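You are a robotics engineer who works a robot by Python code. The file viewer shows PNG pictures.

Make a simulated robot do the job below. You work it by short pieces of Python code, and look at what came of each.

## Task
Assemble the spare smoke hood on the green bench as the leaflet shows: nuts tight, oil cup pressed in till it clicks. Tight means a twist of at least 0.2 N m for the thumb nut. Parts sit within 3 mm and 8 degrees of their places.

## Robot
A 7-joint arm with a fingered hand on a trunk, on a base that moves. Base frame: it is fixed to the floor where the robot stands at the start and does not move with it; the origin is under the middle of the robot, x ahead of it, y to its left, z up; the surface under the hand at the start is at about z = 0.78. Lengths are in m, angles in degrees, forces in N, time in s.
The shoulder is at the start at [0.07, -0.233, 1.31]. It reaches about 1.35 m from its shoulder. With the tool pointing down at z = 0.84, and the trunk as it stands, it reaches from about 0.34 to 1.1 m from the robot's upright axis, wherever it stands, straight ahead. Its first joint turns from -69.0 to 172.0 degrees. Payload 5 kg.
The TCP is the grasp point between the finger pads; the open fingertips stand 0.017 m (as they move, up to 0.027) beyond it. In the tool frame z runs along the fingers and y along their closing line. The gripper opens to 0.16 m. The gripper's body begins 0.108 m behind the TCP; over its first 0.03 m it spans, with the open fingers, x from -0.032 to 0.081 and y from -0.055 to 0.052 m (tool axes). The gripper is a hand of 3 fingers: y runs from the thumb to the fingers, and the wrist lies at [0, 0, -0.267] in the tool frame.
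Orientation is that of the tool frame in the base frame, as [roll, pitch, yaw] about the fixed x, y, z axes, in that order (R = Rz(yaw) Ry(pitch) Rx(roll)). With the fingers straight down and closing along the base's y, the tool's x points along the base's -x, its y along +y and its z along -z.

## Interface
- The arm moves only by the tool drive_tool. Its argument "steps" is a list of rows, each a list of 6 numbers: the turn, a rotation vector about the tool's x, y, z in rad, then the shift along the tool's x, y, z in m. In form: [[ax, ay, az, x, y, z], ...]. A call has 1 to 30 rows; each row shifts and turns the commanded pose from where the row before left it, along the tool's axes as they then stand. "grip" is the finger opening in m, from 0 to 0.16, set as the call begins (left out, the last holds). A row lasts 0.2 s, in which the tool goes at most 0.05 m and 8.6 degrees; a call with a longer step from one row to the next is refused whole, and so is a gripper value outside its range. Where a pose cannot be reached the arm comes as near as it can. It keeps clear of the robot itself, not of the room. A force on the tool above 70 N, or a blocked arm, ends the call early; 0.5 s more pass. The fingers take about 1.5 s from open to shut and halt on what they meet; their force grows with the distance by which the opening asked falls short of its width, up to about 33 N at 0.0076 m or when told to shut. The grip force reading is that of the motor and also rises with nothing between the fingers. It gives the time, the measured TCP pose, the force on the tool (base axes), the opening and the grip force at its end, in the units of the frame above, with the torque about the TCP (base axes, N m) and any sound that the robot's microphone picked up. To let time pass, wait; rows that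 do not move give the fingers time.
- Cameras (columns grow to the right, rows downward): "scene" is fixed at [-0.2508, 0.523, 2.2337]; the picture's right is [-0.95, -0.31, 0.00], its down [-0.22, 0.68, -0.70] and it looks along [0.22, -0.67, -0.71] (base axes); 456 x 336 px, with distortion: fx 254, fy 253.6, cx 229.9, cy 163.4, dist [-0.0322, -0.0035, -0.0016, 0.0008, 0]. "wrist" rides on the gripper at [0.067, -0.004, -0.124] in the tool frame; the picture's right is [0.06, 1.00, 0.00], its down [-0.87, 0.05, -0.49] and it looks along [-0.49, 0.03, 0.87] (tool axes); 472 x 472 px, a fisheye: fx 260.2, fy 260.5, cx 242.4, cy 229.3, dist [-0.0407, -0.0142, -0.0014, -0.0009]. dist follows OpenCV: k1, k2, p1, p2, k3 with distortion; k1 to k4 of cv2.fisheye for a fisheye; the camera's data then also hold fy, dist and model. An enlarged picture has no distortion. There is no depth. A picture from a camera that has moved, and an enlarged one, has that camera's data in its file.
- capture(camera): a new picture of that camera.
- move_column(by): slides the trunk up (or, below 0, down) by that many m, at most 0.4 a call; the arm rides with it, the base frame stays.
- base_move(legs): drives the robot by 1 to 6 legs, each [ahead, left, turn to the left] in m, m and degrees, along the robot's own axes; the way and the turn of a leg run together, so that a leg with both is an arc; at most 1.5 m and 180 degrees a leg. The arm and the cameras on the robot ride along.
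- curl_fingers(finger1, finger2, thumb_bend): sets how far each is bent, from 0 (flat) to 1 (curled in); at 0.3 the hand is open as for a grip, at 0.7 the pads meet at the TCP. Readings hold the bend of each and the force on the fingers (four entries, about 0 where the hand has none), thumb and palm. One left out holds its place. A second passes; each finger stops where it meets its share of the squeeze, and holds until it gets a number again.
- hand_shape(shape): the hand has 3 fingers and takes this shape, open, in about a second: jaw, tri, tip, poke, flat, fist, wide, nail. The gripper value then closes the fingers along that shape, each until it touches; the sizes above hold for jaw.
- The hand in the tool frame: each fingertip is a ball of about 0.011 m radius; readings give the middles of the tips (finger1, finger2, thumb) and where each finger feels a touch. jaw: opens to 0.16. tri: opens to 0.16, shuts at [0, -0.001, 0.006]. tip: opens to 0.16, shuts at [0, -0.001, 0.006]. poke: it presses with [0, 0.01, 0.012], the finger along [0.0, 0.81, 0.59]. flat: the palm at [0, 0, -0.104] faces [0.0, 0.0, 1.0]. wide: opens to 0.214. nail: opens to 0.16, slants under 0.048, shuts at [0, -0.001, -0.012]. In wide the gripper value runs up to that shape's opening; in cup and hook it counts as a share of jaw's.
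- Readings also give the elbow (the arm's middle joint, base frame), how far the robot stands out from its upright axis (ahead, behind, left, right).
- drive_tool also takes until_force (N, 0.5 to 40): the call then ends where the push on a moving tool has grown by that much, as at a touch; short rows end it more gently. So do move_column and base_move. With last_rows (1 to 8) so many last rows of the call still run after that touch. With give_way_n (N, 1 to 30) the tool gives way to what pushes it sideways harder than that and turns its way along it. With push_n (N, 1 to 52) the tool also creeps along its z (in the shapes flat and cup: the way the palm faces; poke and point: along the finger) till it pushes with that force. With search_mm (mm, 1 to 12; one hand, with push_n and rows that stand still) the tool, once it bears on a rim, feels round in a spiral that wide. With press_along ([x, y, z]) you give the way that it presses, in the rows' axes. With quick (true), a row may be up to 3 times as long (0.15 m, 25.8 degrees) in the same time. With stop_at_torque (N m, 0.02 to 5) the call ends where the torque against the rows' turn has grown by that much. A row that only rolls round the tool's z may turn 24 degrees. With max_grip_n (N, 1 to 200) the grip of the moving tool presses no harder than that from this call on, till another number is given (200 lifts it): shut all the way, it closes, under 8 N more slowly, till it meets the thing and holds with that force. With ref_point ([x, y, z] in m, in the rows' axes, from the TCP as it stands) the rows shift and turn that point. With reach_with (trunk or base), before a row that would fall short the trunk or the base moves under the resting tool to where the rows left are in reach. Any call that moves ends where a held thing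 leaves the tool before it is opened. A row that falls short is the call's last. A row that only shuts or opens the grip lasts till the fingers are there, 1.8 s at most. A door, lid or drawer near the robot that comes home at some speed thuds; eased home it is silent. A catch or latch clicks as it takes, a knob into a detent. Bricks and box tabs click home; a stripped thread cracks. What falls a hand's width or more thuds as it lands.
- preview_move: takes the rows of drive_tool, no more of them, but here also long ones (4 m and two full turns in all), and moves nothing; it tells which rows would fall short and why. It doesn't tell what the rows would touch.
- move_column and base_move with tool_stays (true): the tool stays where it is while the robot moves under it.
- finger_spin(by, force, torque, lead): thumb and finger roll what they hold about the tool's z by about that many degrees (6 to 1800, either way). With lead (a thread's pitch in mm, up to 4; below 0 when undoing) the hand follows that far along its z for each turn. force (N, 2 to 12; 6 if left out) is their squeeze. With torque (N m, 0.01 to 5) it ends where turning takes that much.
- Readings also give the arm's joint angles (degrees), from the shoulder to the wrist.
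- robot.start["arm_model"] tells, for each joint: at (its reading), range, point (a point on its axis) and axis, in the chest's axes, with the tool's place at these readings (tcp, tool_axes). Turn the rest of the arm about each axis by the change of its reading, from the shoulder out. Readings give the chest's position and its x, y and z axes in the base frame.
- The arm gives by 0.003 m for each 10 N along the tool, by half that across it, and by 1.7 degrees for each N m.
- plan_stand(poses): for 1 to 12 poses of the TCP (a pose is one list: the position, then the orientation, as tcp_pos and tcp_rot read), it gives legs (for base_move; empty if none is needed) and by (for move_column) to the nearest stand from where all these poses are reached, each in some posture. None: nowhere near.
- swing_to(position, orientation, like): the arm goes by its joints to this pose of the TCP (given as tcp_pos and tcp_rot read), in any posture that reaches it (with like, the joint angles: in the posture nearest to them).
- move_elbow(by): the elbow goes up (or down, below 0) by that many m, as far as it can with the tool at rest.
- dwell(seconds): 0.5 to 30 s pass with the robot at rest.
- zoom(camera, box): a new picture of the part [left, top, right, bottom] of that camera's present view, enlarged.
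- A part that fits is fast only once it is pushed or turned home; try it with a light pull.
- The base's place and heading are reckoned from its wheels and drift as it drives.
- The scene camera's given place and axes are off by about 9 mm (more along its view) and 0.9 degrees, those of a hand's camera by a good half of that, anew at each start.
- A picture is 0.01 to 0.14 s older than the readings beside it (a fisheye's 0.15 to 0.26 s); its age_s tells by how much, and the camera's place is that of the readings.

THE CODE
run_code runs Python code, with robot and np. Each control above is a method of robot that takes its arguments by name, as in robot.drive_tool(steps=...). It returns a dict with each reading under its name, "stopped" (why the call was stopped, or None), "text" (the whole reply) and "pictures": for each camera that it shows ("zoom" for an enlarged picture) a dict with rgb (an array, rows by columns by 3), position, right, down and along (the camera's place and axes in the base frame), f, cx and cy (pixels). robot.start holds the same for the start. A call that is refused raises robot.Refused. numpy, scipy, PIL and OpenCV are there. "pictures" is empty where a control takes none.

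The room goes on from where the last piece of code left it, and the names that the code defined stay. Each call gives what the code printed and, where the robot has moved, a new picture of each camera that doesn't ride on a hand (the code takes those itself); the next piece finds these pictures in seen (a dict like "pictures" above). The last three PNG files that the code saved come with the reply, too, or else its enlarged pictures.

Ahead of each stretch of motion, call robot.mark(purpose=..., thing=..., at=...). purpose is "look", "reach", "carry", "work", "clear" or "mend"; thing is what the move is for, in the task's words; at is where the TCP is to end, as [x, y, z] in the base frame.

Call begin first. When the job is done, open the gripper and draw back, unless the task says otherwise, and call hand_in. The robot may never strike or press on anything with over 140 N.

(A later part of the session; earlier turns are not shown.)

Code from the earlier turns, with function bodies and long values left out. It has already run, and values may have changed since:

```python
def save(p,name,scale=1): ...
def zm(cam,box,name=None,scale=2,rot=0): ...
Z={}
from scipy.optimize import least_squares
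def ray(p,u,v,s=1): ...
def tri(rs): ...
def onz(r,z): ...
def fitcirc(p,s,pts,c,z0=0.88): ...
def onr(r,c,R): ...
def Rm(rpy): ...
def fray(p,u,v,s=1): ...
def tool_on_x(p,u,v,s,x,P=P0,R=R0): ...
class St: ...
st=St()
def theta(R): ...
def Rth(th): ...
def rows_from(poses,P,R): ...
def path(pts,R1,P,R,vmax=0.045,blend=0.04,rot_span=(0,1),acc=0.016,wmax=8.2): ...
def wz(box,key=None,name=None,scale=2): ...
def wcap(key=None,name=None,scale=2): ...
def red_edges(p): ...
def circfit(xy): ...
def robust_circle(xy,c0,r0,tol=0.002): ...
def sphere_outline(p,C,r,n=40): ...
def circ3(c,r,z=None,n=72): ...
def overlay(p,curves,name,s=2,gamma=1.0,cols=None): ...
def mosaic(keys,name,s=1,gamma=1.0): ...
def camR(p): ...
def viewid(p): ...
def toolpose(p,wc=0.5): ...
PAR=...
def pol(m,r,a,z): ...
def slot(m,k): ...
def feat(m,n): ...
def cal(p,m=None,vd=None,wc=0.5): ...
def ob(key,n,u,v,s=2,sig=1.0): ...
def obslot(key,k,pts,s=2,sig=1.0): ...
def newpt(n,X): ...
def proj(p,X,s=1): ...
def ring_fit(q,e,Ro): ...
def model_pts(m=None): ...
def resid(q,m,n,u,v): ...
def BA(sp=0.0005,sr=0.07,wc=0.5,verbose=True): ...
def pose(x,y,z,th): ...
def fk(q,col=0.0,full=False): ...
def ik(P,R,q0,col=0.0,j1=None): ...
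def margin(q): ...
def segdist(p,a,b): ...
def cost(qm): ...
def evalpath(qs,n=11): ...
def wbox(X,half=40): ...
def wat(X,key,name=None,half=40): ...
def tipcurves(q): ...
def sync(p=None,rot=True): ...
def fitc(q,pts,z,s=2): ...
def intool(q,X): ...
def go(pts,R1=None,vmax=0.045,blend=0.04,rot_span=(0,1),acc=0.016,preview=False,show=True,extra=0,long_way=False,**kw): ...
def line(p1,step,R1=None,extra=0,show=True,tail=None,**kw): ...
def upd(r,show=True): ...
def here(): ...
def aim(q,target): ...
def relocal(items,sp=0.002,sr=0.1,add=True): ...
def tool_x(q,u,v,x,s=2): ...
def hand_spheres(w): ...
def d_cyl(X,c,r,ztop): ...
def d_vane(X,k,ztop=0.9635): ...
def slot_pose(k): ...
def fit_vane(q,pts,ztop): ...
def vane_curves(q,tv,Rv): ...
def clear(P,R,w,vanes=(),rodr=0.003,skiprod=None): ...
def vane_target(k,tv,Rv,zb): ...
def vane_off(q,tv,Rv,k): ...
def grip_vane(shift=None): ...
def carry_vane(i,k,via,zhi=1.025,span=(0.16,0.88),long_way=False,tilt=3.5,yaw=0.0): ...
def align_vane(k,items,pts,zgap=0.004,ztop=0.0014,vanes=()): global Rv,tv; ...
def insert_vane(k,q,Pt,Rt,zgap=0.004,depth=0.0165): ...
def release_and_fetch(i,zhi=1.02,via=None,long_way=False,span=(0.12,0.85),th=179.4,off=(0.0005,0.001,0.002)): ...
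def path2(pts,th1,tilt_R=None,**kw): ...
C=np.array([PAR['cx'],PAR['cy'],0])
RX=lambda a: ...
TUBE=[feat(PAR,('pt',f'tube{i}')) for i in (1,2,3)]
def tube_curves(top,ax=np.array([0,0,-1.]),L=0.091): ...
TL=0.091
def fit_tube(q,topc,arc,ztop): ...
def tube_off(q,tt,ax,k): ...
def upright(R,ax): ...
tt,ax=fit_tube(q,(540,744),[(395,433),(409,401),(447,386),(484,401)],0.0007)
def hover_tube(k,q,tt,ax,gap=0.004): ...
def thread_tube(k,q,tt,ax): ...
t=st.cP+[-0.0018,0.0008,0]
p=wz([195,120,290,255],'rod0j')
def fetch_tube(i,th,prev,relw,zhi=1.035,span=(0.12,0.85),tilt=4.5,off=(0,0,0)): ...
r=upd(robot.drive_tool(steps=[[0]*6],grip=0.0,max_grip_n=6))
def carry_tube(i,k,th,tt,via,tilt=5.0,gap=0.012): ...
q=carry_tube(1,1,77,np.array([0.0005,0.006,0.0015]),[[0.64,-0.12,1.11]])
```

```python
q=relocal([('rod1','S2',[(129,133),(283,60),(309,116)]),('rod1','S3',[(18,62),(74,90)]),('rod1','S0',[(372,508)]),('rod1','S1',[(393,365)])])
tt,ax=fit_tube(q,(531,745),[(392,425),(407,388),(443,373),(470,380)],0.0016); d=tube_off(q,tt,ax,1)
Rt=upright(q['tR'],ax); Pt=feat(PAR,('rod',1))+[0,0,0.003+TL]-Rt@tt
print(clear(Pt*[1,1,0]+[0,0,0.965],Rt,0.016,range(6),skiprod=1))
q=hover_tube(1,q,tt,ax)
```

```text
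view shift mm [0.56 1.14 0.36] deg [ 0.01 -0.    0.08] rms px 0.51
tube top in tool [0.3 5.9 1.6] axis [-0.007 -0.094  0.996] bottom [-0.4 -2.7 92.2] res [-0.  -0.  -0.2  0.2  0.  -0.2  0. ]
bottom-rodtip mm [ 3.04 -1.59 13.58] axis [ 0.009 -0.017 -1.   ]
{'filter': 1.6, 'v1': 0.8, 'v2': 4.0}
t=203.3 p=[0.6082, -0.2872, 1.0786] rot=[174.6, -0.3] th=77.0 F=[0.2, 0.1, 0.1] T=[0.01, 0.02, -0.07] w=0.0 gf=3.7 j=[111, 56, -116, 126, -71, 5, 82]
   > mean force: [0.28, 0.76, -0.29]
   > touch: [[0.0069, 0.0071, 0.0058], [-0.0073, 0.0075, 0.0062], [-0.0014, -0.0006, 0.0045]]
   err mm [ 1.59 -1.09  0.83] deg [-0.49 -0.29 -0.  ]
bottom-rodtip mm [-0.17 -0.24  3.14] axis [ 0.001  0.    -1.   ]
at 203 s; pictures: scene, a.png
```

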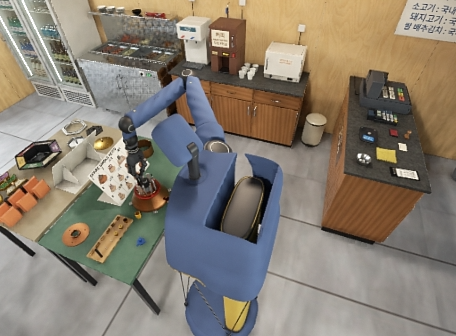

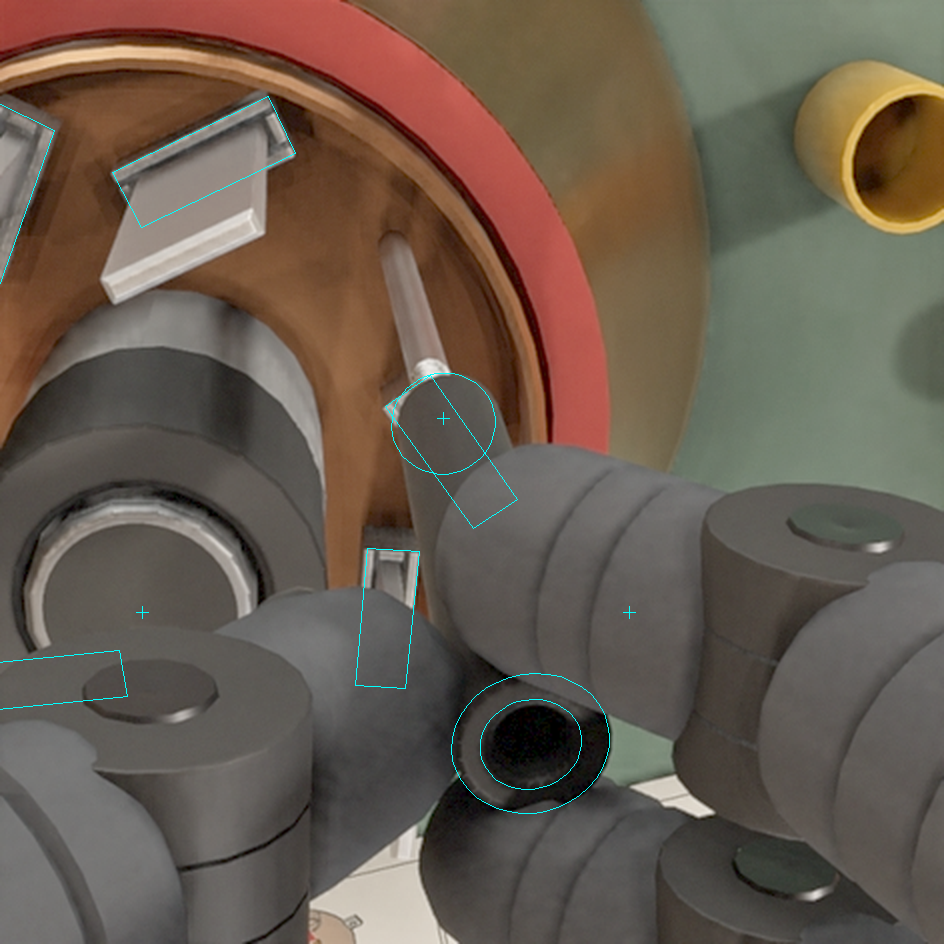

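```python
def thread_tube(k,q,tt,ax,adj=(0,0,0)):
    d=tube_off(q,tt,ax,k); t=st.cP-[d[0],d[1],0]+adj; z0=st.cP[2]-d[2]; drop=PAR['zr']-0.8735
    r=line([t+[0,0,-0.0005],[t[0],t[1],z0-0.006],[t[0],t[1],z0-drop+0.008],[t[0],t[1],z0-drop+0.001]],[0.005,0.002,0.005,0.003],until_force=3)
    p=wz([195,120,290,255],f'rod{k}i'); q=cal(p); tube_off(q,tt,ax,k)
    overlay(q,model_pts()+tube_curves(q['tP']+q['tR']@tt,q['tR']@ax),'a.png',gamma=0.55,s=1); return q
q=thread_tube(1,q,tt,ax,adj=(-0.0003,-0.0005,0))
```

```text
bottom-rodtip mm [-0.17 -0.24  3.14] axis [ 0.001  0.    -1.   ]
t=209.4 p=[0.6092, -0.2873, 0.9674] rot=[174.6, -0.3] th=77.0 F=[0.2, -0.1, -0.3] T=[-0.01, -0.02, 0.03] w=0.0 gf=3.4 j=[101, 54, -119, 123, -64, -4, 78]
   > touch: [[0.0073, 0.0074, 0.0041], [-0.0063, 0.0092, 0.0054], [-0.0007, -0.0005, 0.0048]]
   err mm [ 2.73 -0.94  1.72] deg [-0.49 -0.29 -0.  ]
bottom-rodtip mm [   0.63   -0.94 -107.75] axis [ 0.001 -0.    -1.   ]
at 209 s; pictures: scene, a.png
```

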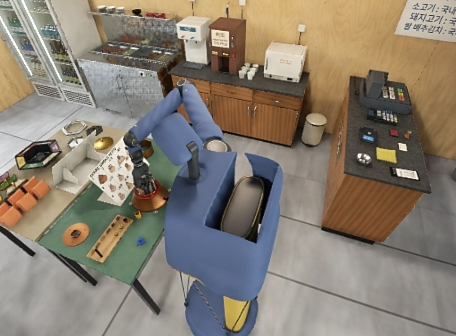

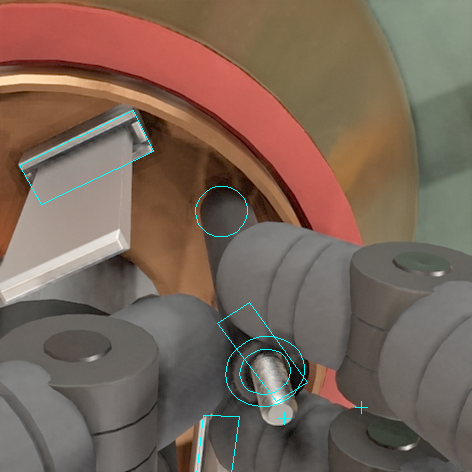

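```python
q=fetch_tube(2,140,'spacer tube 2',0.010,tilt=5,off=(-0.001,0,0))
```

```text
t=210.5 p=[0.6104, -0.2867, 0.9672] rot=[174.6, -0.3] th=77.0 F=[0.4, 0.3, -0.3] T=[-0.04, -0.02, 0.0] w=0.01 gf=0.1 j=[101, 54, -119, 123, -64, -4, 78]
   > mean force: [-0.03, -0.23, -0.05]
t=214.2 p=[0.6791, 0.1498, 0.8818] rot=[175.4, -0.3] th=140.1 F=[1.0, 0.3, -0.6] T=[0.02, 0.0, -0.02] w=0.0211 gf=0.1 j=[92, 4, -118, 92, -60, 5, 38]
   > mean force: [-0.07, -0.22, 0.14]
   err mm [ 0.78 -2.44 -0.62] deg [-0.49 -0.11  0.1 ]
tube in tool [-1.3215  4.6291  1.153 ]
at 214 s; pictures: scene, a.png
```

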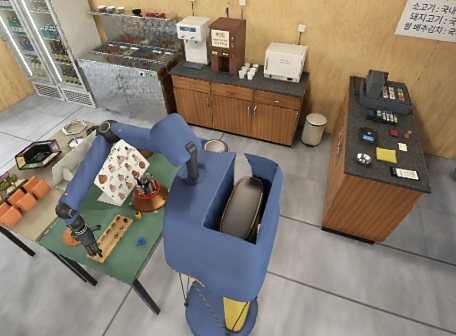

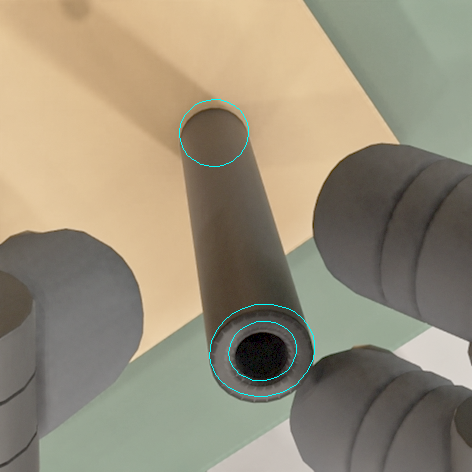

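```python
wcap('w30')
line([st.cP+st.cR@[-0.002,0.0003,0]],0.005,show=False)
r=upd(robot.drive_tool(steps=[[0]*6],grip=0.0,max_grip_n=6)); print(r['fingertips'],r['finger forces'])
q=carry_tube(2,2,198,np.array([0.0005,0.006,0.0015]),[[0.63,-0.15,1.11]],tilt=5.4)
```

```text
t=216.0 p=[0.6794, 0.1518, 0.8809] rot=[175.4, -0.2] th=140.1 F=[0.4, 0.0, 0.9] T=[-0.04, 0.03, -0.02] w=0.0001 gf=6.6 j=[92, 4, -118, 92, -60, 5, 38]
   > mean force: [0.06, -0.2, -0.14]
   > touch: [[0.0069, 0.0051, 0.0052], [-0.0069, 0.0042, 0.0059], [0.0005, -0.0021, 0.0068]]
[[0.0151, 0.009, 0.0073], [-0.0154, 0.0087, 0.006], [0.0004, -0.0122, 0.0053]] [2.3, 1.7, 0.1, 0.0, 3.3, 0.1]
t=220.6 p=[0.6154, -0.3761, 1.0889] rot=[174.6, -0.5] th=198.3 F=[0.1, 0.6, -0.5] T=[-0.03, 0.0, 0.01] w=0.0001 gf=5.4 j=[122, 53, -131, 121, -73, 12, -47]
   > mean force: [-0.53, -0.2, -0.16]
   > touch: [[0.0074, 0.0051, 0.0058], [-0.0067, 0.0045, 0.0061], [0.0002, -0.0017, 0.0045]]
   err mm [1.96 1.93 1.53] deg [-0.48 -0.16  0.3 ]
tP [ 0.6146 -0.3763  1.089 ] aim [ 0.6134 -0.378   1.0874]
[[0.0144, 0.0077, 0.0063], [-0.0154, 0.0087, 0.006], [0.0, -0.0117, 0.0037]] [3.1, 2.5, 0.0, 0.0, 4.1, 0.0]
at 221 s; pictures: scene, a.png
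```

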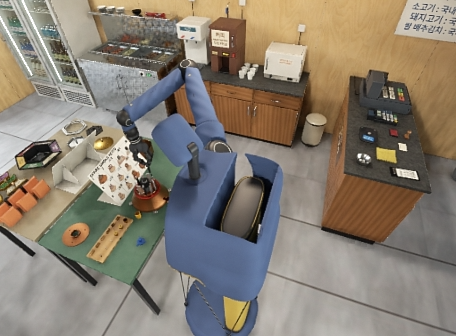

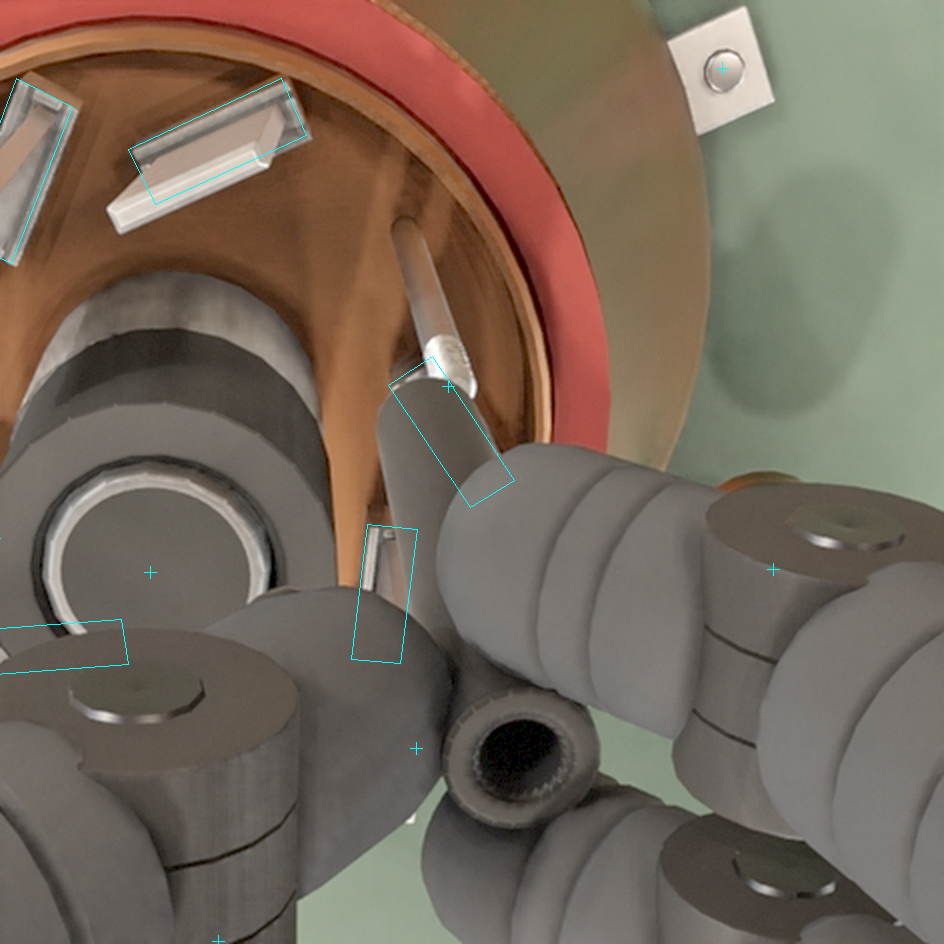

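```python
q=relocal([('rod2','S4',[(132,153),(286,81),(311,138)]),('rod2','S5',[(20,80),(79,110),(16,266)]),('rod2','S2',[(371,527)]),('rod2',('bolt','A'),725,71),('rod2',('rod',2),456,388)])
tt,ax=fit_tube(q,(521,761),[(377,430),(392,394),(428,377),(458,386)],0.0003); d=tube_off(q,tt,ax,2)
Rt=upright(q['tR'],ax); Pt=feat(PAR,('rod',2))+[0,0,0.003+TL]-Rt@tt
print(clear(Pt*[1,1,0]+[0,0,0.965],Rt,0.016,range(6),skiprod=2))
q=hover_tube(2,q,tt,ax)
```

```text
view shift mm [ 0.95  0.09 -0.12] deg [-0.05  0.01 -0.02] rms px 0.37
tube top in tool [-0.7  5.   0.3] axis [ 0.    -0.106  0.994] bottom [-0.7 -4.6 90.8] res [ 0.  -0.  -0.  -0.2  0.3 -0.3  0. ]
bottom-rodtip mm [ 4.07  2.72 14.58] axis [ 0.014 -0.006 -1.   ]
{'filter': 2.4, 'v3': 2.3, 'v4': 3.8}
t=221.9 p=[0.6125, -0.3806, 1.0791] rot=[173.9, 0.0] th=198.4 F=[-0.5, -0.2, -0.3] T=[-0.01, -0.01, -0.03] w=0.0001 gf=4.7 j=[122, 54, -132, 120, -72, 12, -48]
   > mean force: [0.39, -0.24, 0.19]
   > touch: [[0.0064, 0.0044, 0.0052], [-0.0072, 0.0045, 0.0062], [-0.0002, -0.0023, 0.0051]]
   err mm [1.82 0.67 2.36] deg [-0.54 -0.16  0.4 ]
bottom-rodtip mm [-1.32 -0.93  4.52] axis [ 0.001  0.001 -1.   ]
at 222 s; pictures: scene, a.png
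```

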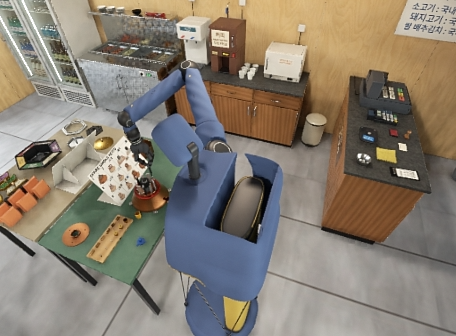

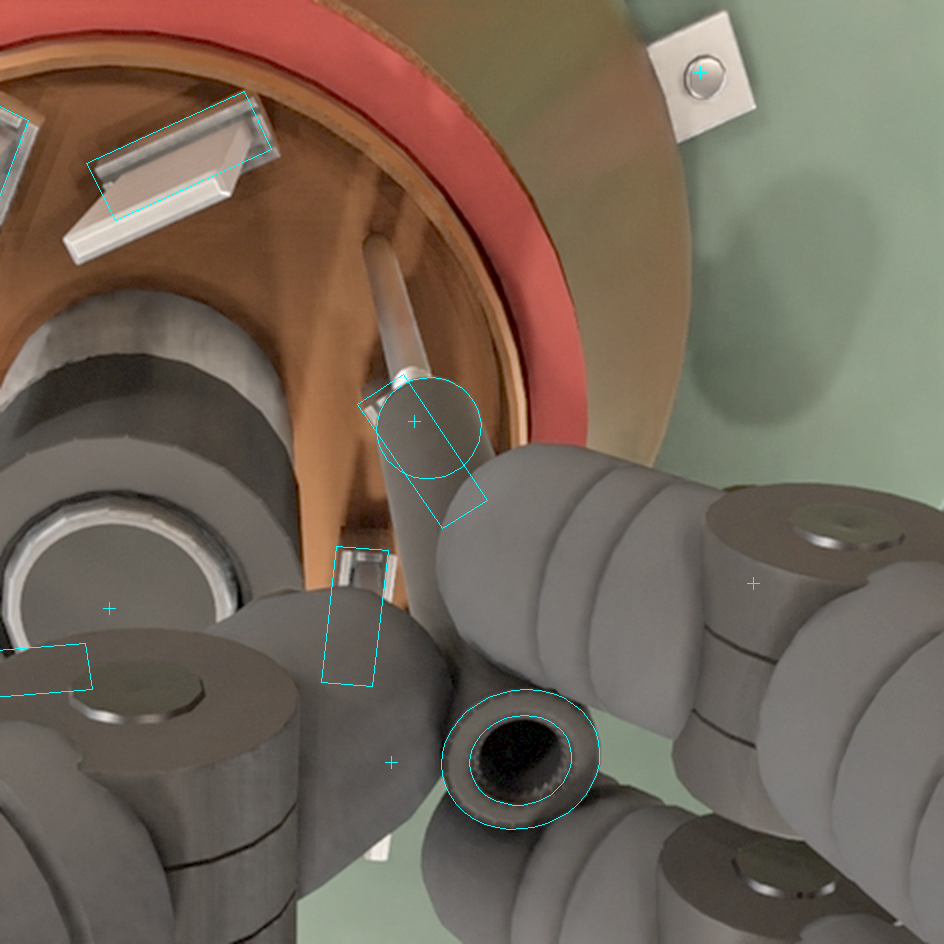

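```python
q=relocal([('rod2h','S4',[(95,169),(252,97),(279,155)]),('rod2h','S5',[(39,127)]),('rod2h','S2',[(343,551),(396,556)]),('rod2h',('bolt','A'),705,77)])
q=thread_tube(2,q,tt,ax)
wcap('w31','b.png',1);
```

```text
view shift mm [ 1.59 -0.39 -0.01] deg [-0.01 -0.01  0.01] rms px 0.35
bottom-rodtip mm [ 0.28 -1.34  4.51] axis [ 0.001  0.001 -1.   ]
t=228.1 p=[0.6123, -0.3794, 0.9712] rot=[173.8, 0.2] th=198.2 F=[2.6, -0.9, -0.1] T=[-0.01, -0.01, -0.02] w=0.0001 gf=4.6 j=[108, 54, -129, 117, -69, 3, -49]
   > touch: [[0.0078, 0.0048, 0.0056], [-0.0066, 0.0028, 0.0057], [0.0001, -0.003, 0.0052]]
   > stopped in row 29: touch
   err mm [ 1.9   0.53 -0.  ] deg [-0.38 -0.    0.2 ]
bottom-rodtip mm [  -2.34    0.56 -102.72] axis [-0.002  0.002 -1.   ]
at 228 s; pictures: scene, a.png, b.png
```

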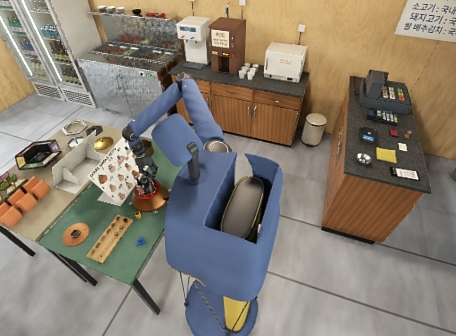

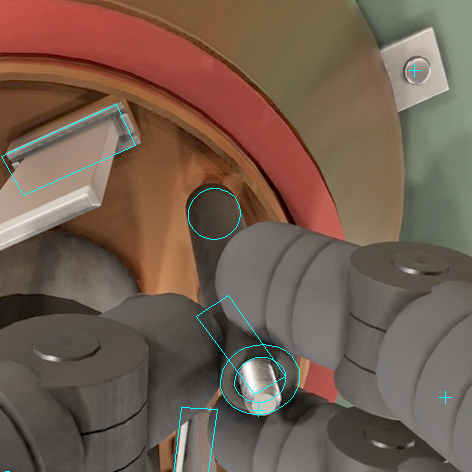

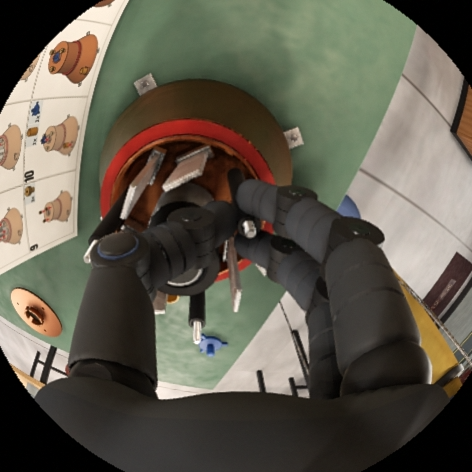

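```python
t=st.cP+[0.0014,-0.0003,0]
r=line([t+[0,0,-0.002],t+[0,0,-0.007]],[0.003,0.003],until_force=4)
overlay(Z['w0_shell'],[],'a.png',gamma=0.6); Z['s_shell']=zm('scene',[120,130,170,167],'b.png',2)
```

```text
t=229.1 p=[0.6139, -0.3783, 0.9631] rot=[173.8, 0.1] th=198.3 F=[-0.4, 0.3, -0.3] T=[0.0, -0.01, 0.01] w=0.0001 gf=5.1 j=[108, 54, -129, 117, -68, 3, -49]
   > touch: [[0.007, 0.0051, 0.0059], [-0.0064, 0.0041, 0.0064], [-0.0005, -0.0018, 0.0049]]
   err mm [ 2.1   1.93 -1.1 ] deg [-0.48 -0.03  0.3 ]
at 229 s; pictures: scene, a.png, b.png
```

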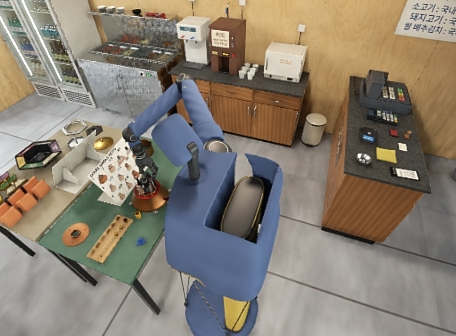

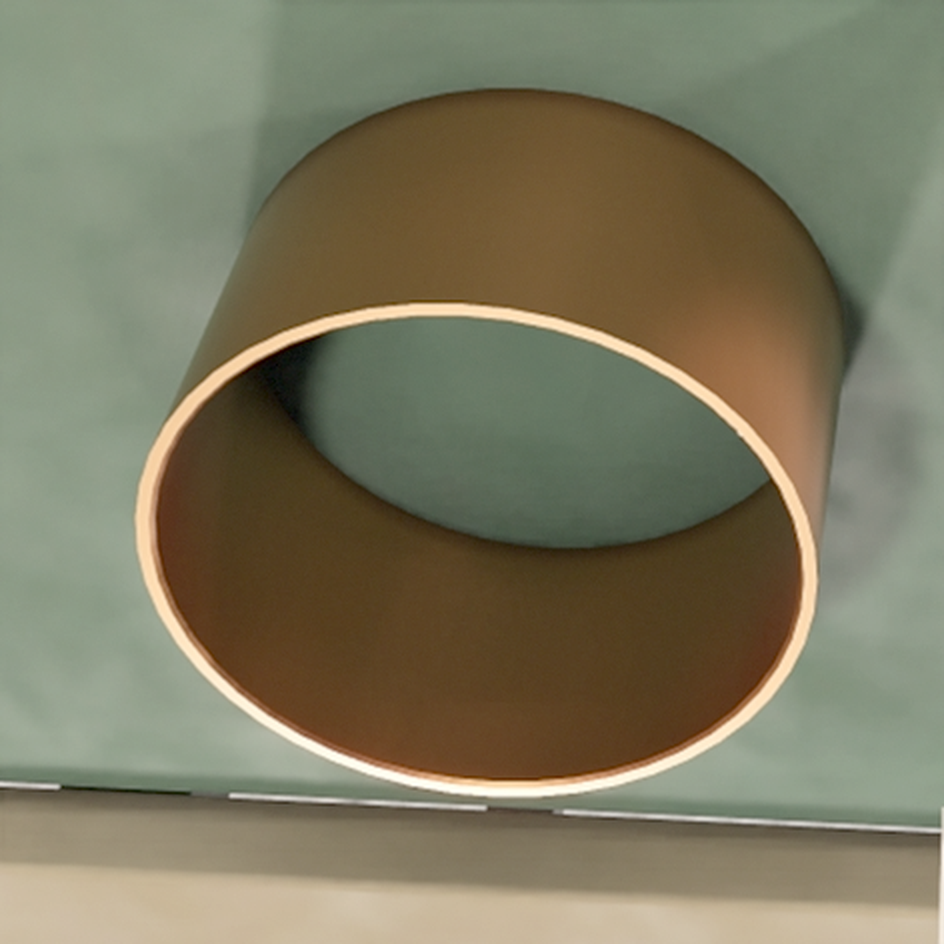

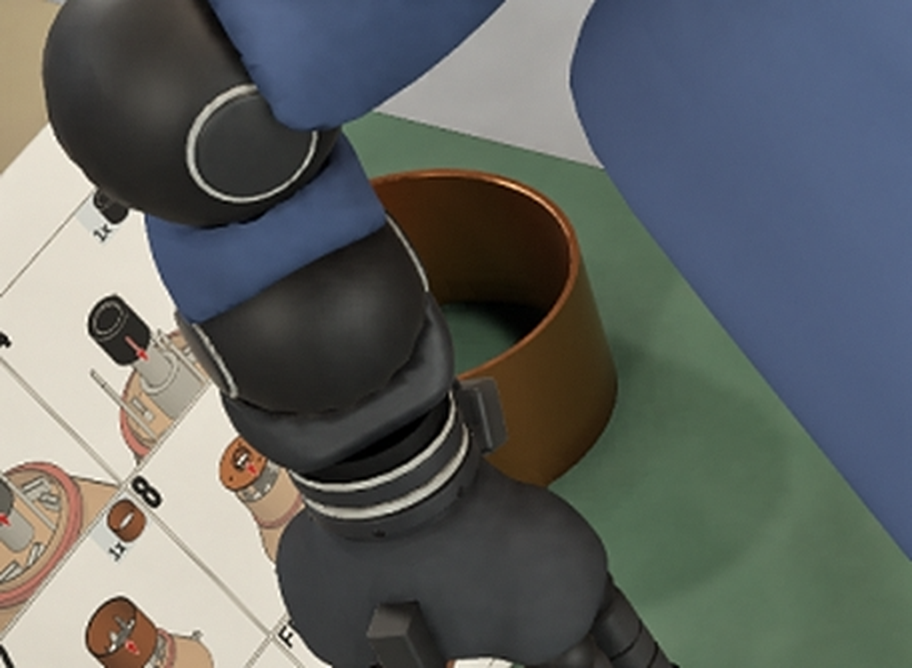

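```python
q=cal(Z['w0_shell'])
topo=[(136,520),(175,405),(280,333),(430,302),(600,331),(740,423),(818,575),(760,712),(640,778),(510,798),(350,765),(205,677)]
topi=[(157,518),(185,418),(285,345),(430,316),(600,345),(735,437),(803,578),(745,700),(510,780)]
boto=[(300,162),(400,107),(510,88),(640,110),(760,187),(825,280)]; boti=[(320,450),(440,522),(570,548),(700,523)]
def f(x):
    r=[]
    for pts,z,R in((topo,x[2],x[3]),(topi,x[2],x[4]),(boto,0.78,x[3]),(boti,0.78,x[4])):
        r+=[np.linalg.norm(onz(ray(q,*uv,2),z)[:2]-x[:2])-R for uv in pts]
    return np.array(r)*1000
s=least_squares(f,[0.9,-0.72,0.86,0.075,0.072]); SH=s.x; print(SH,np.round(s.fun,1))
for col in (0,-0.06,-0.12):
  for z in (0.85,0.95,1.05):
    best=None
    for j1 in range(60,150,8):
        qq=ik(np.array([SH[0],SH[1],z]),Rth(20),[j1,49,-109,46,-76,13,70],col,j1)
        if qq is not None and (best is None or margin(qq)>margin(best)): best=qq
    print(col,z,None if best is None else (np.round(best).astype(int).tolist(),round(margin(best))))
print(st.r['trunk travel left (down, up)'],st.r['chest position'])
```

```text
[ 0.9335 -0.7194  0.8588  0.0786  0.0745] [-0.2  0.6 -0.1  0.2  0.1 -1.2  0.5  1.1  0.5  1.1 -0.3  0.4 -0.9  1.   0.6  0.3  0.5 -0.6  1.1 -0.  -1.3 -0.4 -0.4  0.6  0.6 -1.4 -1.7 -0.6 -1.
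  0.3  0.4]
0 0.85 ([60, 32, 5, 19, -58, -77, 7], 17)
0 0.95 ([60, 29, 24, 29, -68, -98, 11], 16)
0 1.05 ([100, 38, -136, 36, -71, 37, 71], 11)
-0.06 0.85 ([60, 31, 15, 25, -66, -88, 12], 18)
-0.06 0.95 ([92, 38, -119, 27, -78, 26, 62], 6)
-0.06 1.05 ([100, 38, -125, 29, -83, 29, 61], 1)
-0.12 0.85 ([92, 37, -130, 31, -69, 34, 70], 15)
-0.12 0.95 ([100, 38, -132, 34, -75, 34, 68], 9)
-0.12 1.05 ([108, 36, -142, 34, -78, 42, 66], 5)
[-0.819, 0.121] [0.0063, -0.0072, 1.4297]
at 229 s; pictures: none, as the robot has not moved
```

```python
print('table edge',onz(ray(q,500,808,2),0.78))
P=st.cP.copy(); S=np.array([SH[0],SH[1],0])
for zz in (0.90,0.85):
    go([[P[0],P[1],1.03],[0.76,-0.70,1.0],S+[0,0,0.96],S+[0,0,zz]],182,blend=[0.022,0.08,0.04],preview=True)
r=robot.plan_stand(poses=[pose(SH[0],SH[1],0.85,182),pose(SH[0],SH[1],0.95,182),pose(0.638,-0.331,1.07,201)]); print(r['text'])
```

```text
table edge [ 1.1137 -0.7397  0.78  ]
17 every row is in reach
fingertips at the last pose, as now bent (base frame): [[0.93, -0.733, 0.897], [0.929, -0.703, 0.896], [0.949, -0.718, 0.899]]
18 every row is in reach
fingertips at the last pose, as now bent (base frame): [[0.93, -0.733, 0.846], [0.929, -0.703, 0.846], [0.949, -0.717, 0.848]]
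legs: [[0.15, -0.075, 0.0]]
by: 0.0
at 229 s; pictures: scene
```

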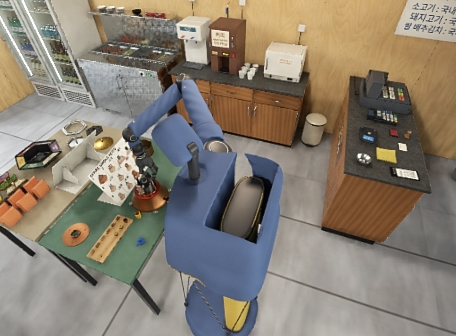

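```python
robot.mark(purpose='clear',thing='spacer tube 3',at=[P[0],P[1],1.03])
upd(robot.drive_tool(steps=[[0]*6],grip=0.010))
st.cP=st.cP+[0.001,0.0005,0]; P=st.cP.copy()
robot.mark(purpose='reach',thing='copper shell',at=[S[0],S[1],0.90])
go([[P[0],P[1],1.03],[0.76,-0.70,1.0],S+[0,0,0.96],S+[0,0,0.90]],182,blend=[0.022,0.08,0.04],grip=0.02)
r=upd(robot.hand_shape(shape='wide')); print(r['elbow'],r['chest position'])
p=wz([100,60,385,345],'w32'); q=cal(p)
overlay(q,[circ3(S,SH[3],SH[2]),circ3(S,SH[4],0.78)],'a.png',gamma=0.6); zm('scene',[125,165,175,205],'b.png',2);
```

```text
t=230.0 p=[0.6141, -0.3784, 0.9635] rot=[173.8, 0.1] th=198.3 F=[0.0, 0.6, 0.4] T=[0.01, 0.02, -0.02] w=0.0129 gf=0.0 j=[108, 54, -129, 117, -68, 2, -49]
   > mean force: [-0.12, -0.05, -0.34]
t=234.6 p=[0.9364, -0.7185, 0.9043] rot=[179.8, -0.3] th=182.3 F=[0.9, 0.2, 0.0] T=[0.0, -0.01, -0.02] w=0.0221 gf=0.1 j=[87, 36, -128, 28, -66, 32, -92]
   err mm [2.86 0.91 4.3 ] deg [-0.31  0.19  0.3 ]
t=235.5 p=[0.9367, -0.7182, 0.9044] rot=[179.8, -0.2] th=182.3 F=[0.4, 0.0, 0.3] T=[-0.01, 0.03, 0.0] w=0.171 gf=0.0 j=[87, 36, -128, 28, -66, 33, -92]
[0.5408, -0.5355, 1.3823] [0.0082, -0.0083, 1.4294]
at 236 s; pictures: scene, a.png, b.png
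```

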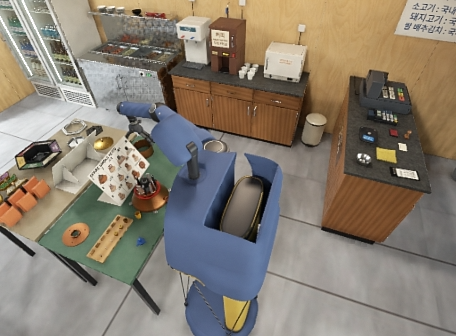

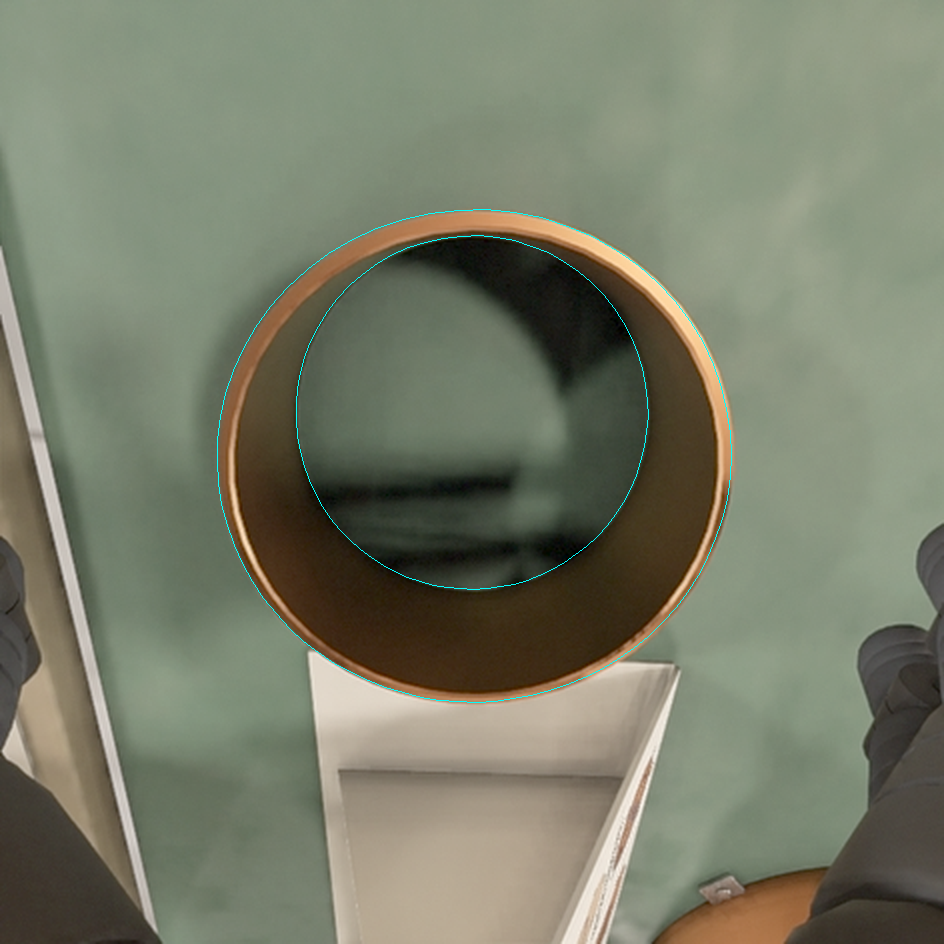

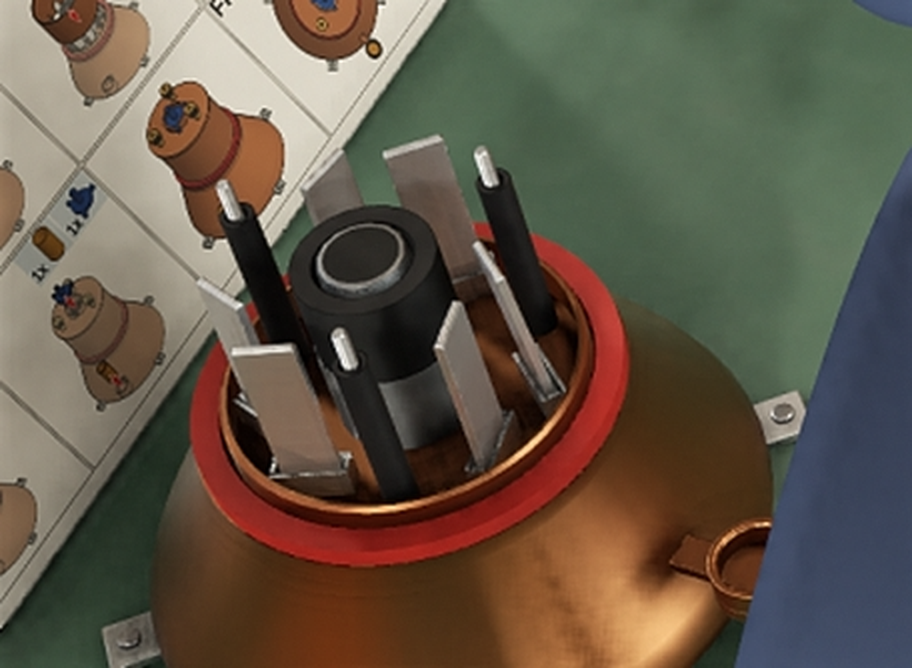

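```python
robot.mark(purpose='reach',thing='copper shell',at=[S[0],S[1],0.852])
t=aim(q,S+[0,0,0.852]); go([t+[0,0,0.025],t],grip=0.178)
r=upd(robot.drive_tool(steps=[[0]*6],grip=0.12,max_grip_n=18)); print(r['fingertips'],r['finger forces'])
p=wz([80,60,405,385],'w33'); q=cal(p)
overlay(q,[circ3(S,SH[3],SH[2]),circ3(S,SH[4],0.78)],'a.png',gamma=0.6)
```

```text
t=237.4 p=[0.9329, -0.7201, 0.848] rot=[179.6, -0.2] th=182.4 F=[0.4, -0.5, -0.4] T=[-0.03, 0.03, 0.0] w=0.1777 gf=0.1 j=[82, 33, -131, 21, -62, 37, -91]
   err mm [ 1.23  0.54 -0.15] deg [-0.22  0.39  0.4 ]
t=238.8 p=[0.9333, -0.72, 0.849] rot=[179.9, -0.2] th=182.5 F=[-1.4, 0.7, 1.1] T=[0.01, -0.32, 0.02] w=0.1499 gf=17.3 j=[82, 33, -130, 22, -62, 36, -91]
   > mean force: [-0.11, 0.25, 0.5]
   > touch: [[0.0151, 0.0751, 0.0019], [-0.014, 0.0757, 0.0016], [0.0012, -0.0808, -0.0106]]
[[0.0143, 0.0829, 0.0061], [-0.0152, 0.0827, 0.0061], [-0.0004, -0.0915, 0.0041]] [10.9, 9.3, 0.0, 0.0, 19.4, 0.0]
at 239 s; pictures: scene, a.png
```

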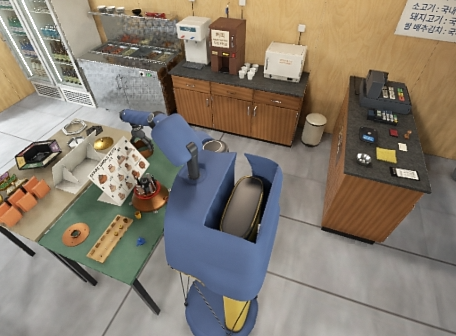

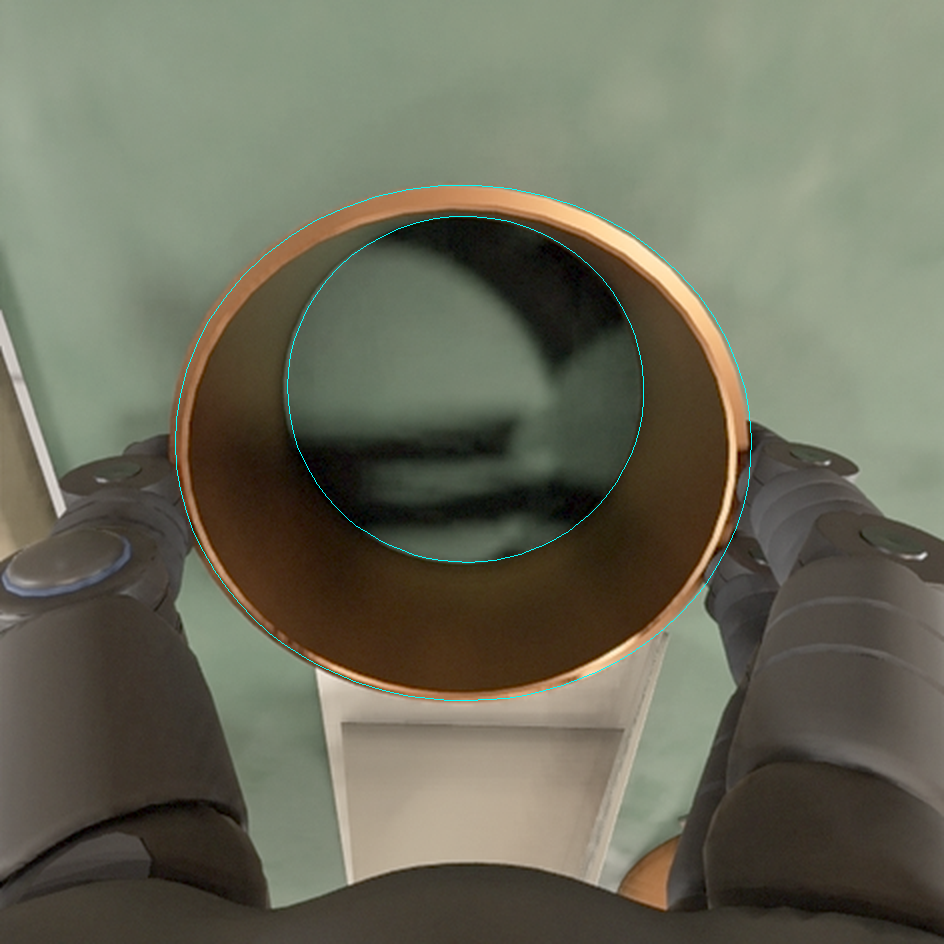

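```python
P=st.cP.copy(); Rt=Rth(201.2); t=C-Rt@[0,-0.002,0]
robot.mark(purpose='carry',thing='copper shell',at=[t[0],t[1],0.952])
go([[P[0],P[1],0.93],[0.75,-0.71,1.03],[0.655,-0.47,1.085],t+[0,0,1.085],t+[0,0,1.048]],Rt,blend=[0.035,0.08,0.06,0.02],rot_span=(0.4,0.9),extra=2,acc=0.010,vmax=0.04)
print(st.r['fingertips'],st.r['finger forces'])
p=wz([100,70,385,355],'w34'); q=cal(p); overlay(q,model_pts(),'a.png',gamma=0.6)
```

```text
t=244.6 p=[0.6365, -0.3304, 1.048] rot=[179.8, -0.4] th=201.4 F=[0.1, -0.8, -4.4] T=[0.03, 0.02, -0.02] w=0.1506 gf=17.4 j=[112, 53, -122, 121, -72, 4, -46]
   > mean force: [-0.09, 0.1, -4.21]
   > touch: [[0.0147, 0.0749, 0.0026], [-0.0132, 0.0753, 0.0024], [0.0008, -0.08, -0.01]]
   err mm [0.65 1.14 0.  ] deg [-0.45  0.04  0.2 ]
[[0.0143, 0.0829, 0.0061], [-0.0152, 0.0827, 0.0061], [0.0003, -0.0924, 0.0054]] [11.0, 8.7, 0.1, 0.0, 18.8, 0.0]
at 245 s; pictures: scene, a.png
```

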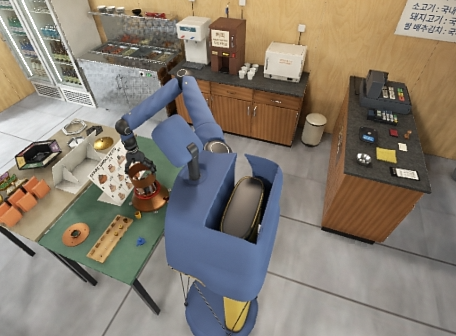

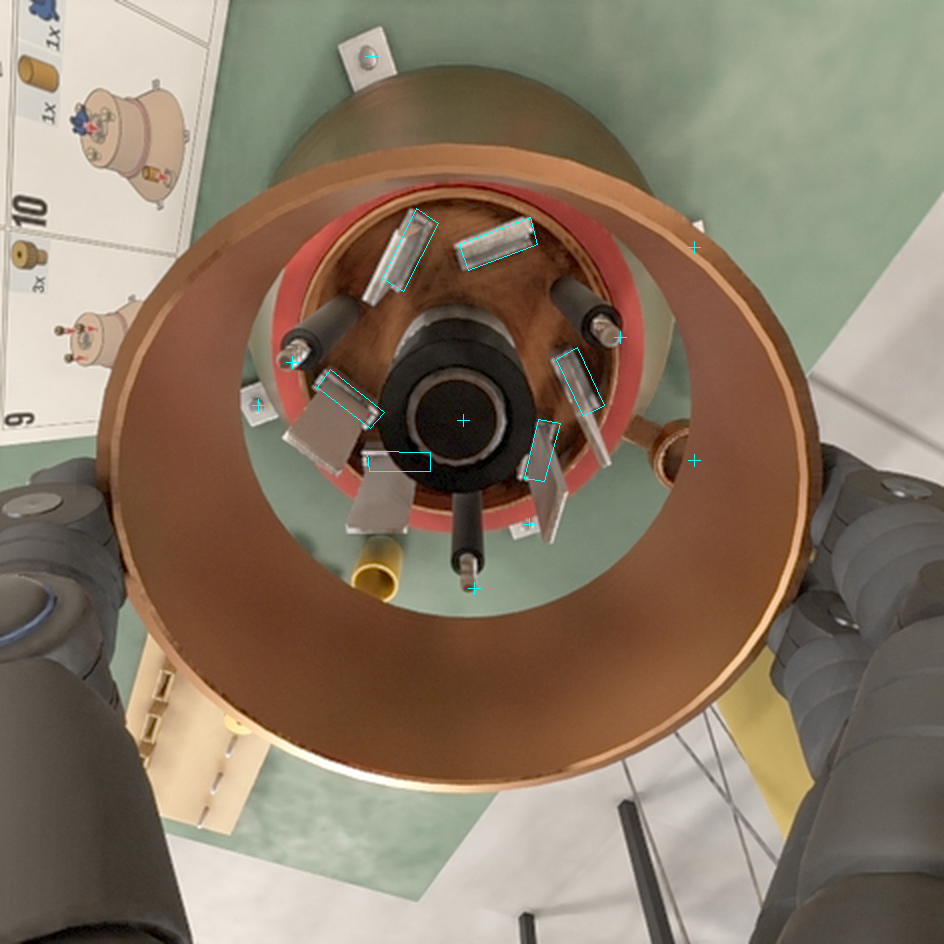

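```python
p=wz([160,95,325,265],'w34_s'); q=cal(p); overlay(q,model_pts(),'a.png',gamma=0.6)
```

```text
at 245 s; pictures: a.png
```

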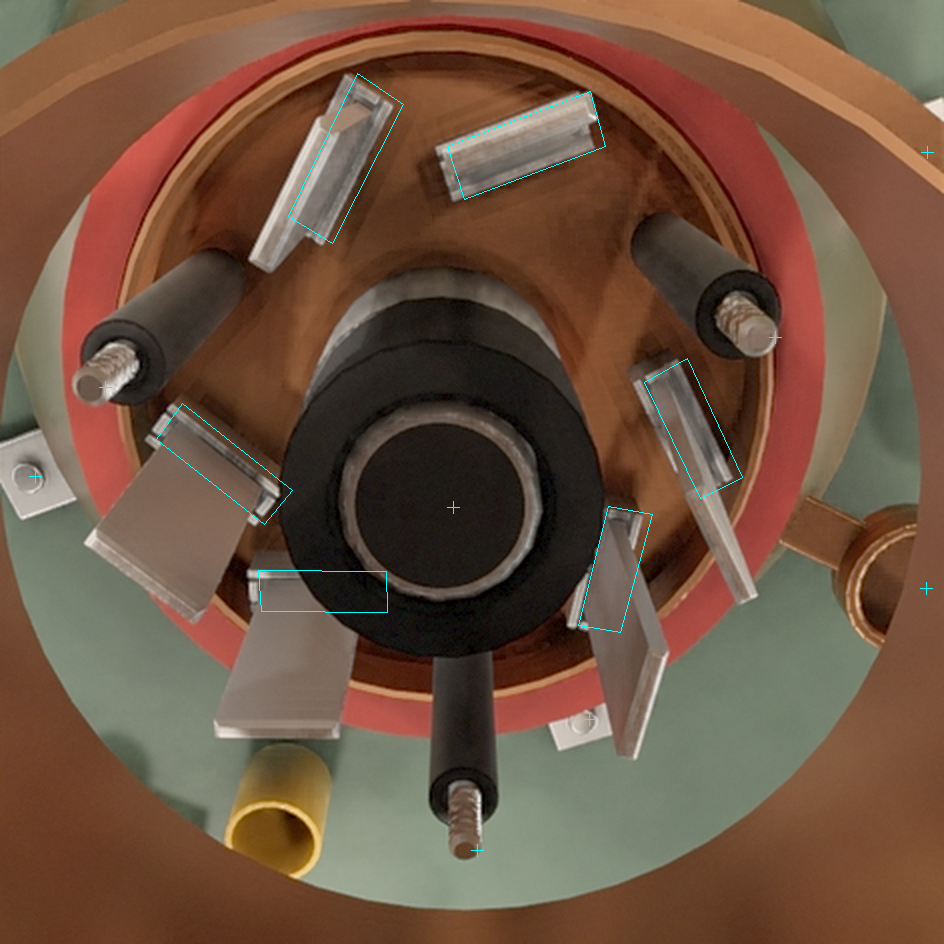

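```python
q=relocal([('w34_s',('rod',0),89,388),('w34_s',('rod',2),761,337),('w34_s',('rod',1),464,851),('w34_s',('bolt','C'),27,478),('w34_s',('bolt','B'),582,722),('w34',('bolt','D'),368,58),('w34_s','S5',[(347,75),(394,104),(324,244)]),('w34_s','S4',[(437,147),(582,93),(455,200)])])
q=cal(Z['w34_s'])
for nm,pts in dict(S0=[(90,540),(199,615)],S1=[(216,730),(340,730)],S2=[(657,654),(628,755)],S3=[(693,497),(747,599)],S4=[(455,158),(590,108)],S5=[(320,120),(260,266)]).items():
    X=[onz(ray(q,*uv,2),0.9625) for uv in pts]; c,th=slot_pose(int(nm[1])); print(nm,[round(np.linalg.norm((x-C)[:2])*1000,1) for x in X],'top offset in slot axes',np.round(((X[0]+X[1])/2-c)@Rth(th)*1000,1)[:2])
boti=[(0,430),(18,330),(80,200),(230,65),(460,17),(700,70),(840,210),(905,340),(921,460),(895,610),(780,790),(640,878),(470,909),(300,878),(150,790),(50,670)]
topo=[(97,462),(130,320),(240,215),(460,145),(660,200),(790,345),(820,470),(795,605),(690,728),(480,793),(300,755),(175,675)]
def fit_shell(qb,boti,qt,topo):
    def f(x):
        n=np.array([x[3],x[4],1.]); n/=np.linalg.norm(n); r=[]
        for qq,pts,c,R in((qb,boti,x[:3],SH[4]),(qt,topo,x[:3]+n*(SH[2]-0.78),SH[3])):
            for uv in pts:
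                o,d=ray(qq,*uv,2); X=o+d*((c-o)@n)/(d@n); r.append((np.linalg.norm(X-c)-R)*1000)
        return np.array(r)
    s=least_squares(f,np.r_[C[:2],0.98,0,0],x_scale=[1e-3]*3+[0.01]*2,loss='soft_l1',f_scale=0.4); print(s.x,np.round(s.fun,1)); return s.x
x=fit_shell(q,boti,cal(Z['w34']),topo); print('bottom - centre',(x[:3]-C)*1000,'tilt deg',np.degrees(x[3:]),q['tP'])
```

```text
view shift mm [-2.06 -0.85 -0.27] deg [-0.07 -0.04  0.1 ] rms px 0.45
S0 [np.float64(62.2), np.float64(48.5)] top offset in slot axes [-0.3 -0.5]
S1 [np.float64(61.5), np.float64(47.9)] top offset in slot axes [ 0.6 -0.9]
S2 [np.float64(48.6), np.float64(60.8)] top offset in slot axes [ 0.7 -0.6]
S3 [np.float64(43.9), np.float64(57.9)] top offset in slot axes [ 0.7 -5.3]
S4 [np.float64(55.3), np.float64(66.2)] top offset in slot axes [0.  6.2]
S5 [np.float64(63.0), np.float64(48.8)] top offset in slot axes [0.4 0.5]
[ 0.6346 -0.3315  0.9789  0.0114  0.0311] [-0.2 -0.2  0.2  0.6 -0.4  1.  -0.1 -0.  -0.4 -0.7  0.2  0.4 -0.1 -0.4 -0.1  0.5 -0.6  0.3 -0.9  0.2  0.5 -0.4 -0.7  0.4  1.1 -0.1 -1.2  1.4]
bottom - centre [ -3.1109  -0.7236 978.9289] tilt deg [0.6542 1.7832] [ 0.6333 -0.3309  1.0471]
at 245 s; pictures: none, as the robot has not moved
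```

```python
def vane_corners(k,noff):
    c,th=slot_pose(k); R=Rth(th); return np.array([c+R@[a*0.012,noff+b*0.00175,0] for a in(-1,1) for b in(-1,1)])[:,:2]
def gaps(sh,noff4):
    c=C[:2]+sh; g={}
    for k,no in zip(range(6),(-0.0005,-0.0005,-0.0005,-0.0053,noff4,0.0005)): g[f'v{k}']=SH[4]-np.linalg.norm(vane_corners(k,no)-c,axis=1).max()
    for k in range(3): g[f't{k}']=SH[4]-np.linalg.norm(feat(PAR,('rod',k))[:2]-c)-0.0075
    return g
for al in (285,292,300,307):
    u=-np.array([np.cos(np.radians(al)),np.sin(np.radians(al))])
    for noff in (0.0062,0.0015,0.0,-0.0015):
        ss=np.linspace(0,0.02,201); s_=ss[np.argmax([gaps(u*s_,noff)['v4']<0 for s_ in ss])]
        print(al,noff,round(s_*1000,1),{k:round(v*1000,1) for k,v in gaps(u*s_,noff).items() if v<0.006})
```

```text
285 0.0062 6.2 {'v4': np.float64(-0.1), 'v5': np.float64(4.7), 't2': np.float64(4.6)}
285 0.0015 9.8 {'v4': np.float64(-0.0), 'v5': np.float64(1.4), 't0': np.float64(5.6), 't2': np.float64(1.9)}
285 0.0 11.0 {'v4': np.float64(-0.0), 'v5': np.float64(0.3), 't0': np.float64(5.1), 't2': np.float64(1.0)}
285 -0.0015 12.2 {'v4': np.float64(-0.1), 'v5': np.float64(-0.8), 't0': np.float64(4.6), 't2': np.float64(0.0)}
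292 0.0062 6.3 {'v4': np.float64(-0.0), 'v5': np.float64(4.3), 't2': np.float64(5.1)}
292 0.0015 10.2 {'v4': np.float64(-0.1), 'v5': np.float64(0.6), 't0': np.float64(4.3), 't2': np.float64(2.4)}
292 0.0 11.4 {'v4': np.float64(-0.1), 'v5': np.float64(-0.5), 't0': np.float64(3.7), 't2': np.float64(1.6)}
292 -0.0015 12.6 {'v4': np.float64(-0.1), 'v5': np.float64(-1.7), 't0': np.float64(3.1), 't2': np.float64(0.7)}
300 0.0062 6.6 {'v4': np.float64(-0.0), 'v5': np.float64(3.8), 't0': np.float64(5.4), 't2': np.float64(5.6)}
300 0.0015 10.7 {'v4': np.float64(-0.0), 'v5': np.float64(-0.2), 't0': np.float64(2.9), 't2': np.float64(3.2)}
300 0.0 12.0 {'v4': np.float64(-0.0), 'v5': np.float64(-1.5), 't0': np.float64(2.0), 't2': np.float64(2.4)}
300 -0.0015 13.3 {'v4': np.float64(-0.0), 'v5': np.float64(-2.8), 't0': np.float64(1.2), 't2': np.float64(1.6)}
307 0.0062 7.1 {'v4': np.float64(-0.1), 'v5': np.float64(3.2), 't0': np.float64(4.4)}
307 0.0015 11.4 {'v4': np.float64(-0.0), 'v5': np.float64(-1.1), 't0': np.float64(1.4), 't2': np.float64(3.9)}
307 0.0 12.8 {'v4': np.float64(-0.1), 'v5': np.float64(-2.5), 't0': np.float64(0.4), 't2': np.float64(3.2)}
307 -0.0015 14.2 {'v4': np.float64(-0.1), 'v5': np.float64(-3.9), 't0': np.float64(-0.6), 't2': np.float64(2.4)}
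at 245 s; pictures: none, as the robot has not moved
```

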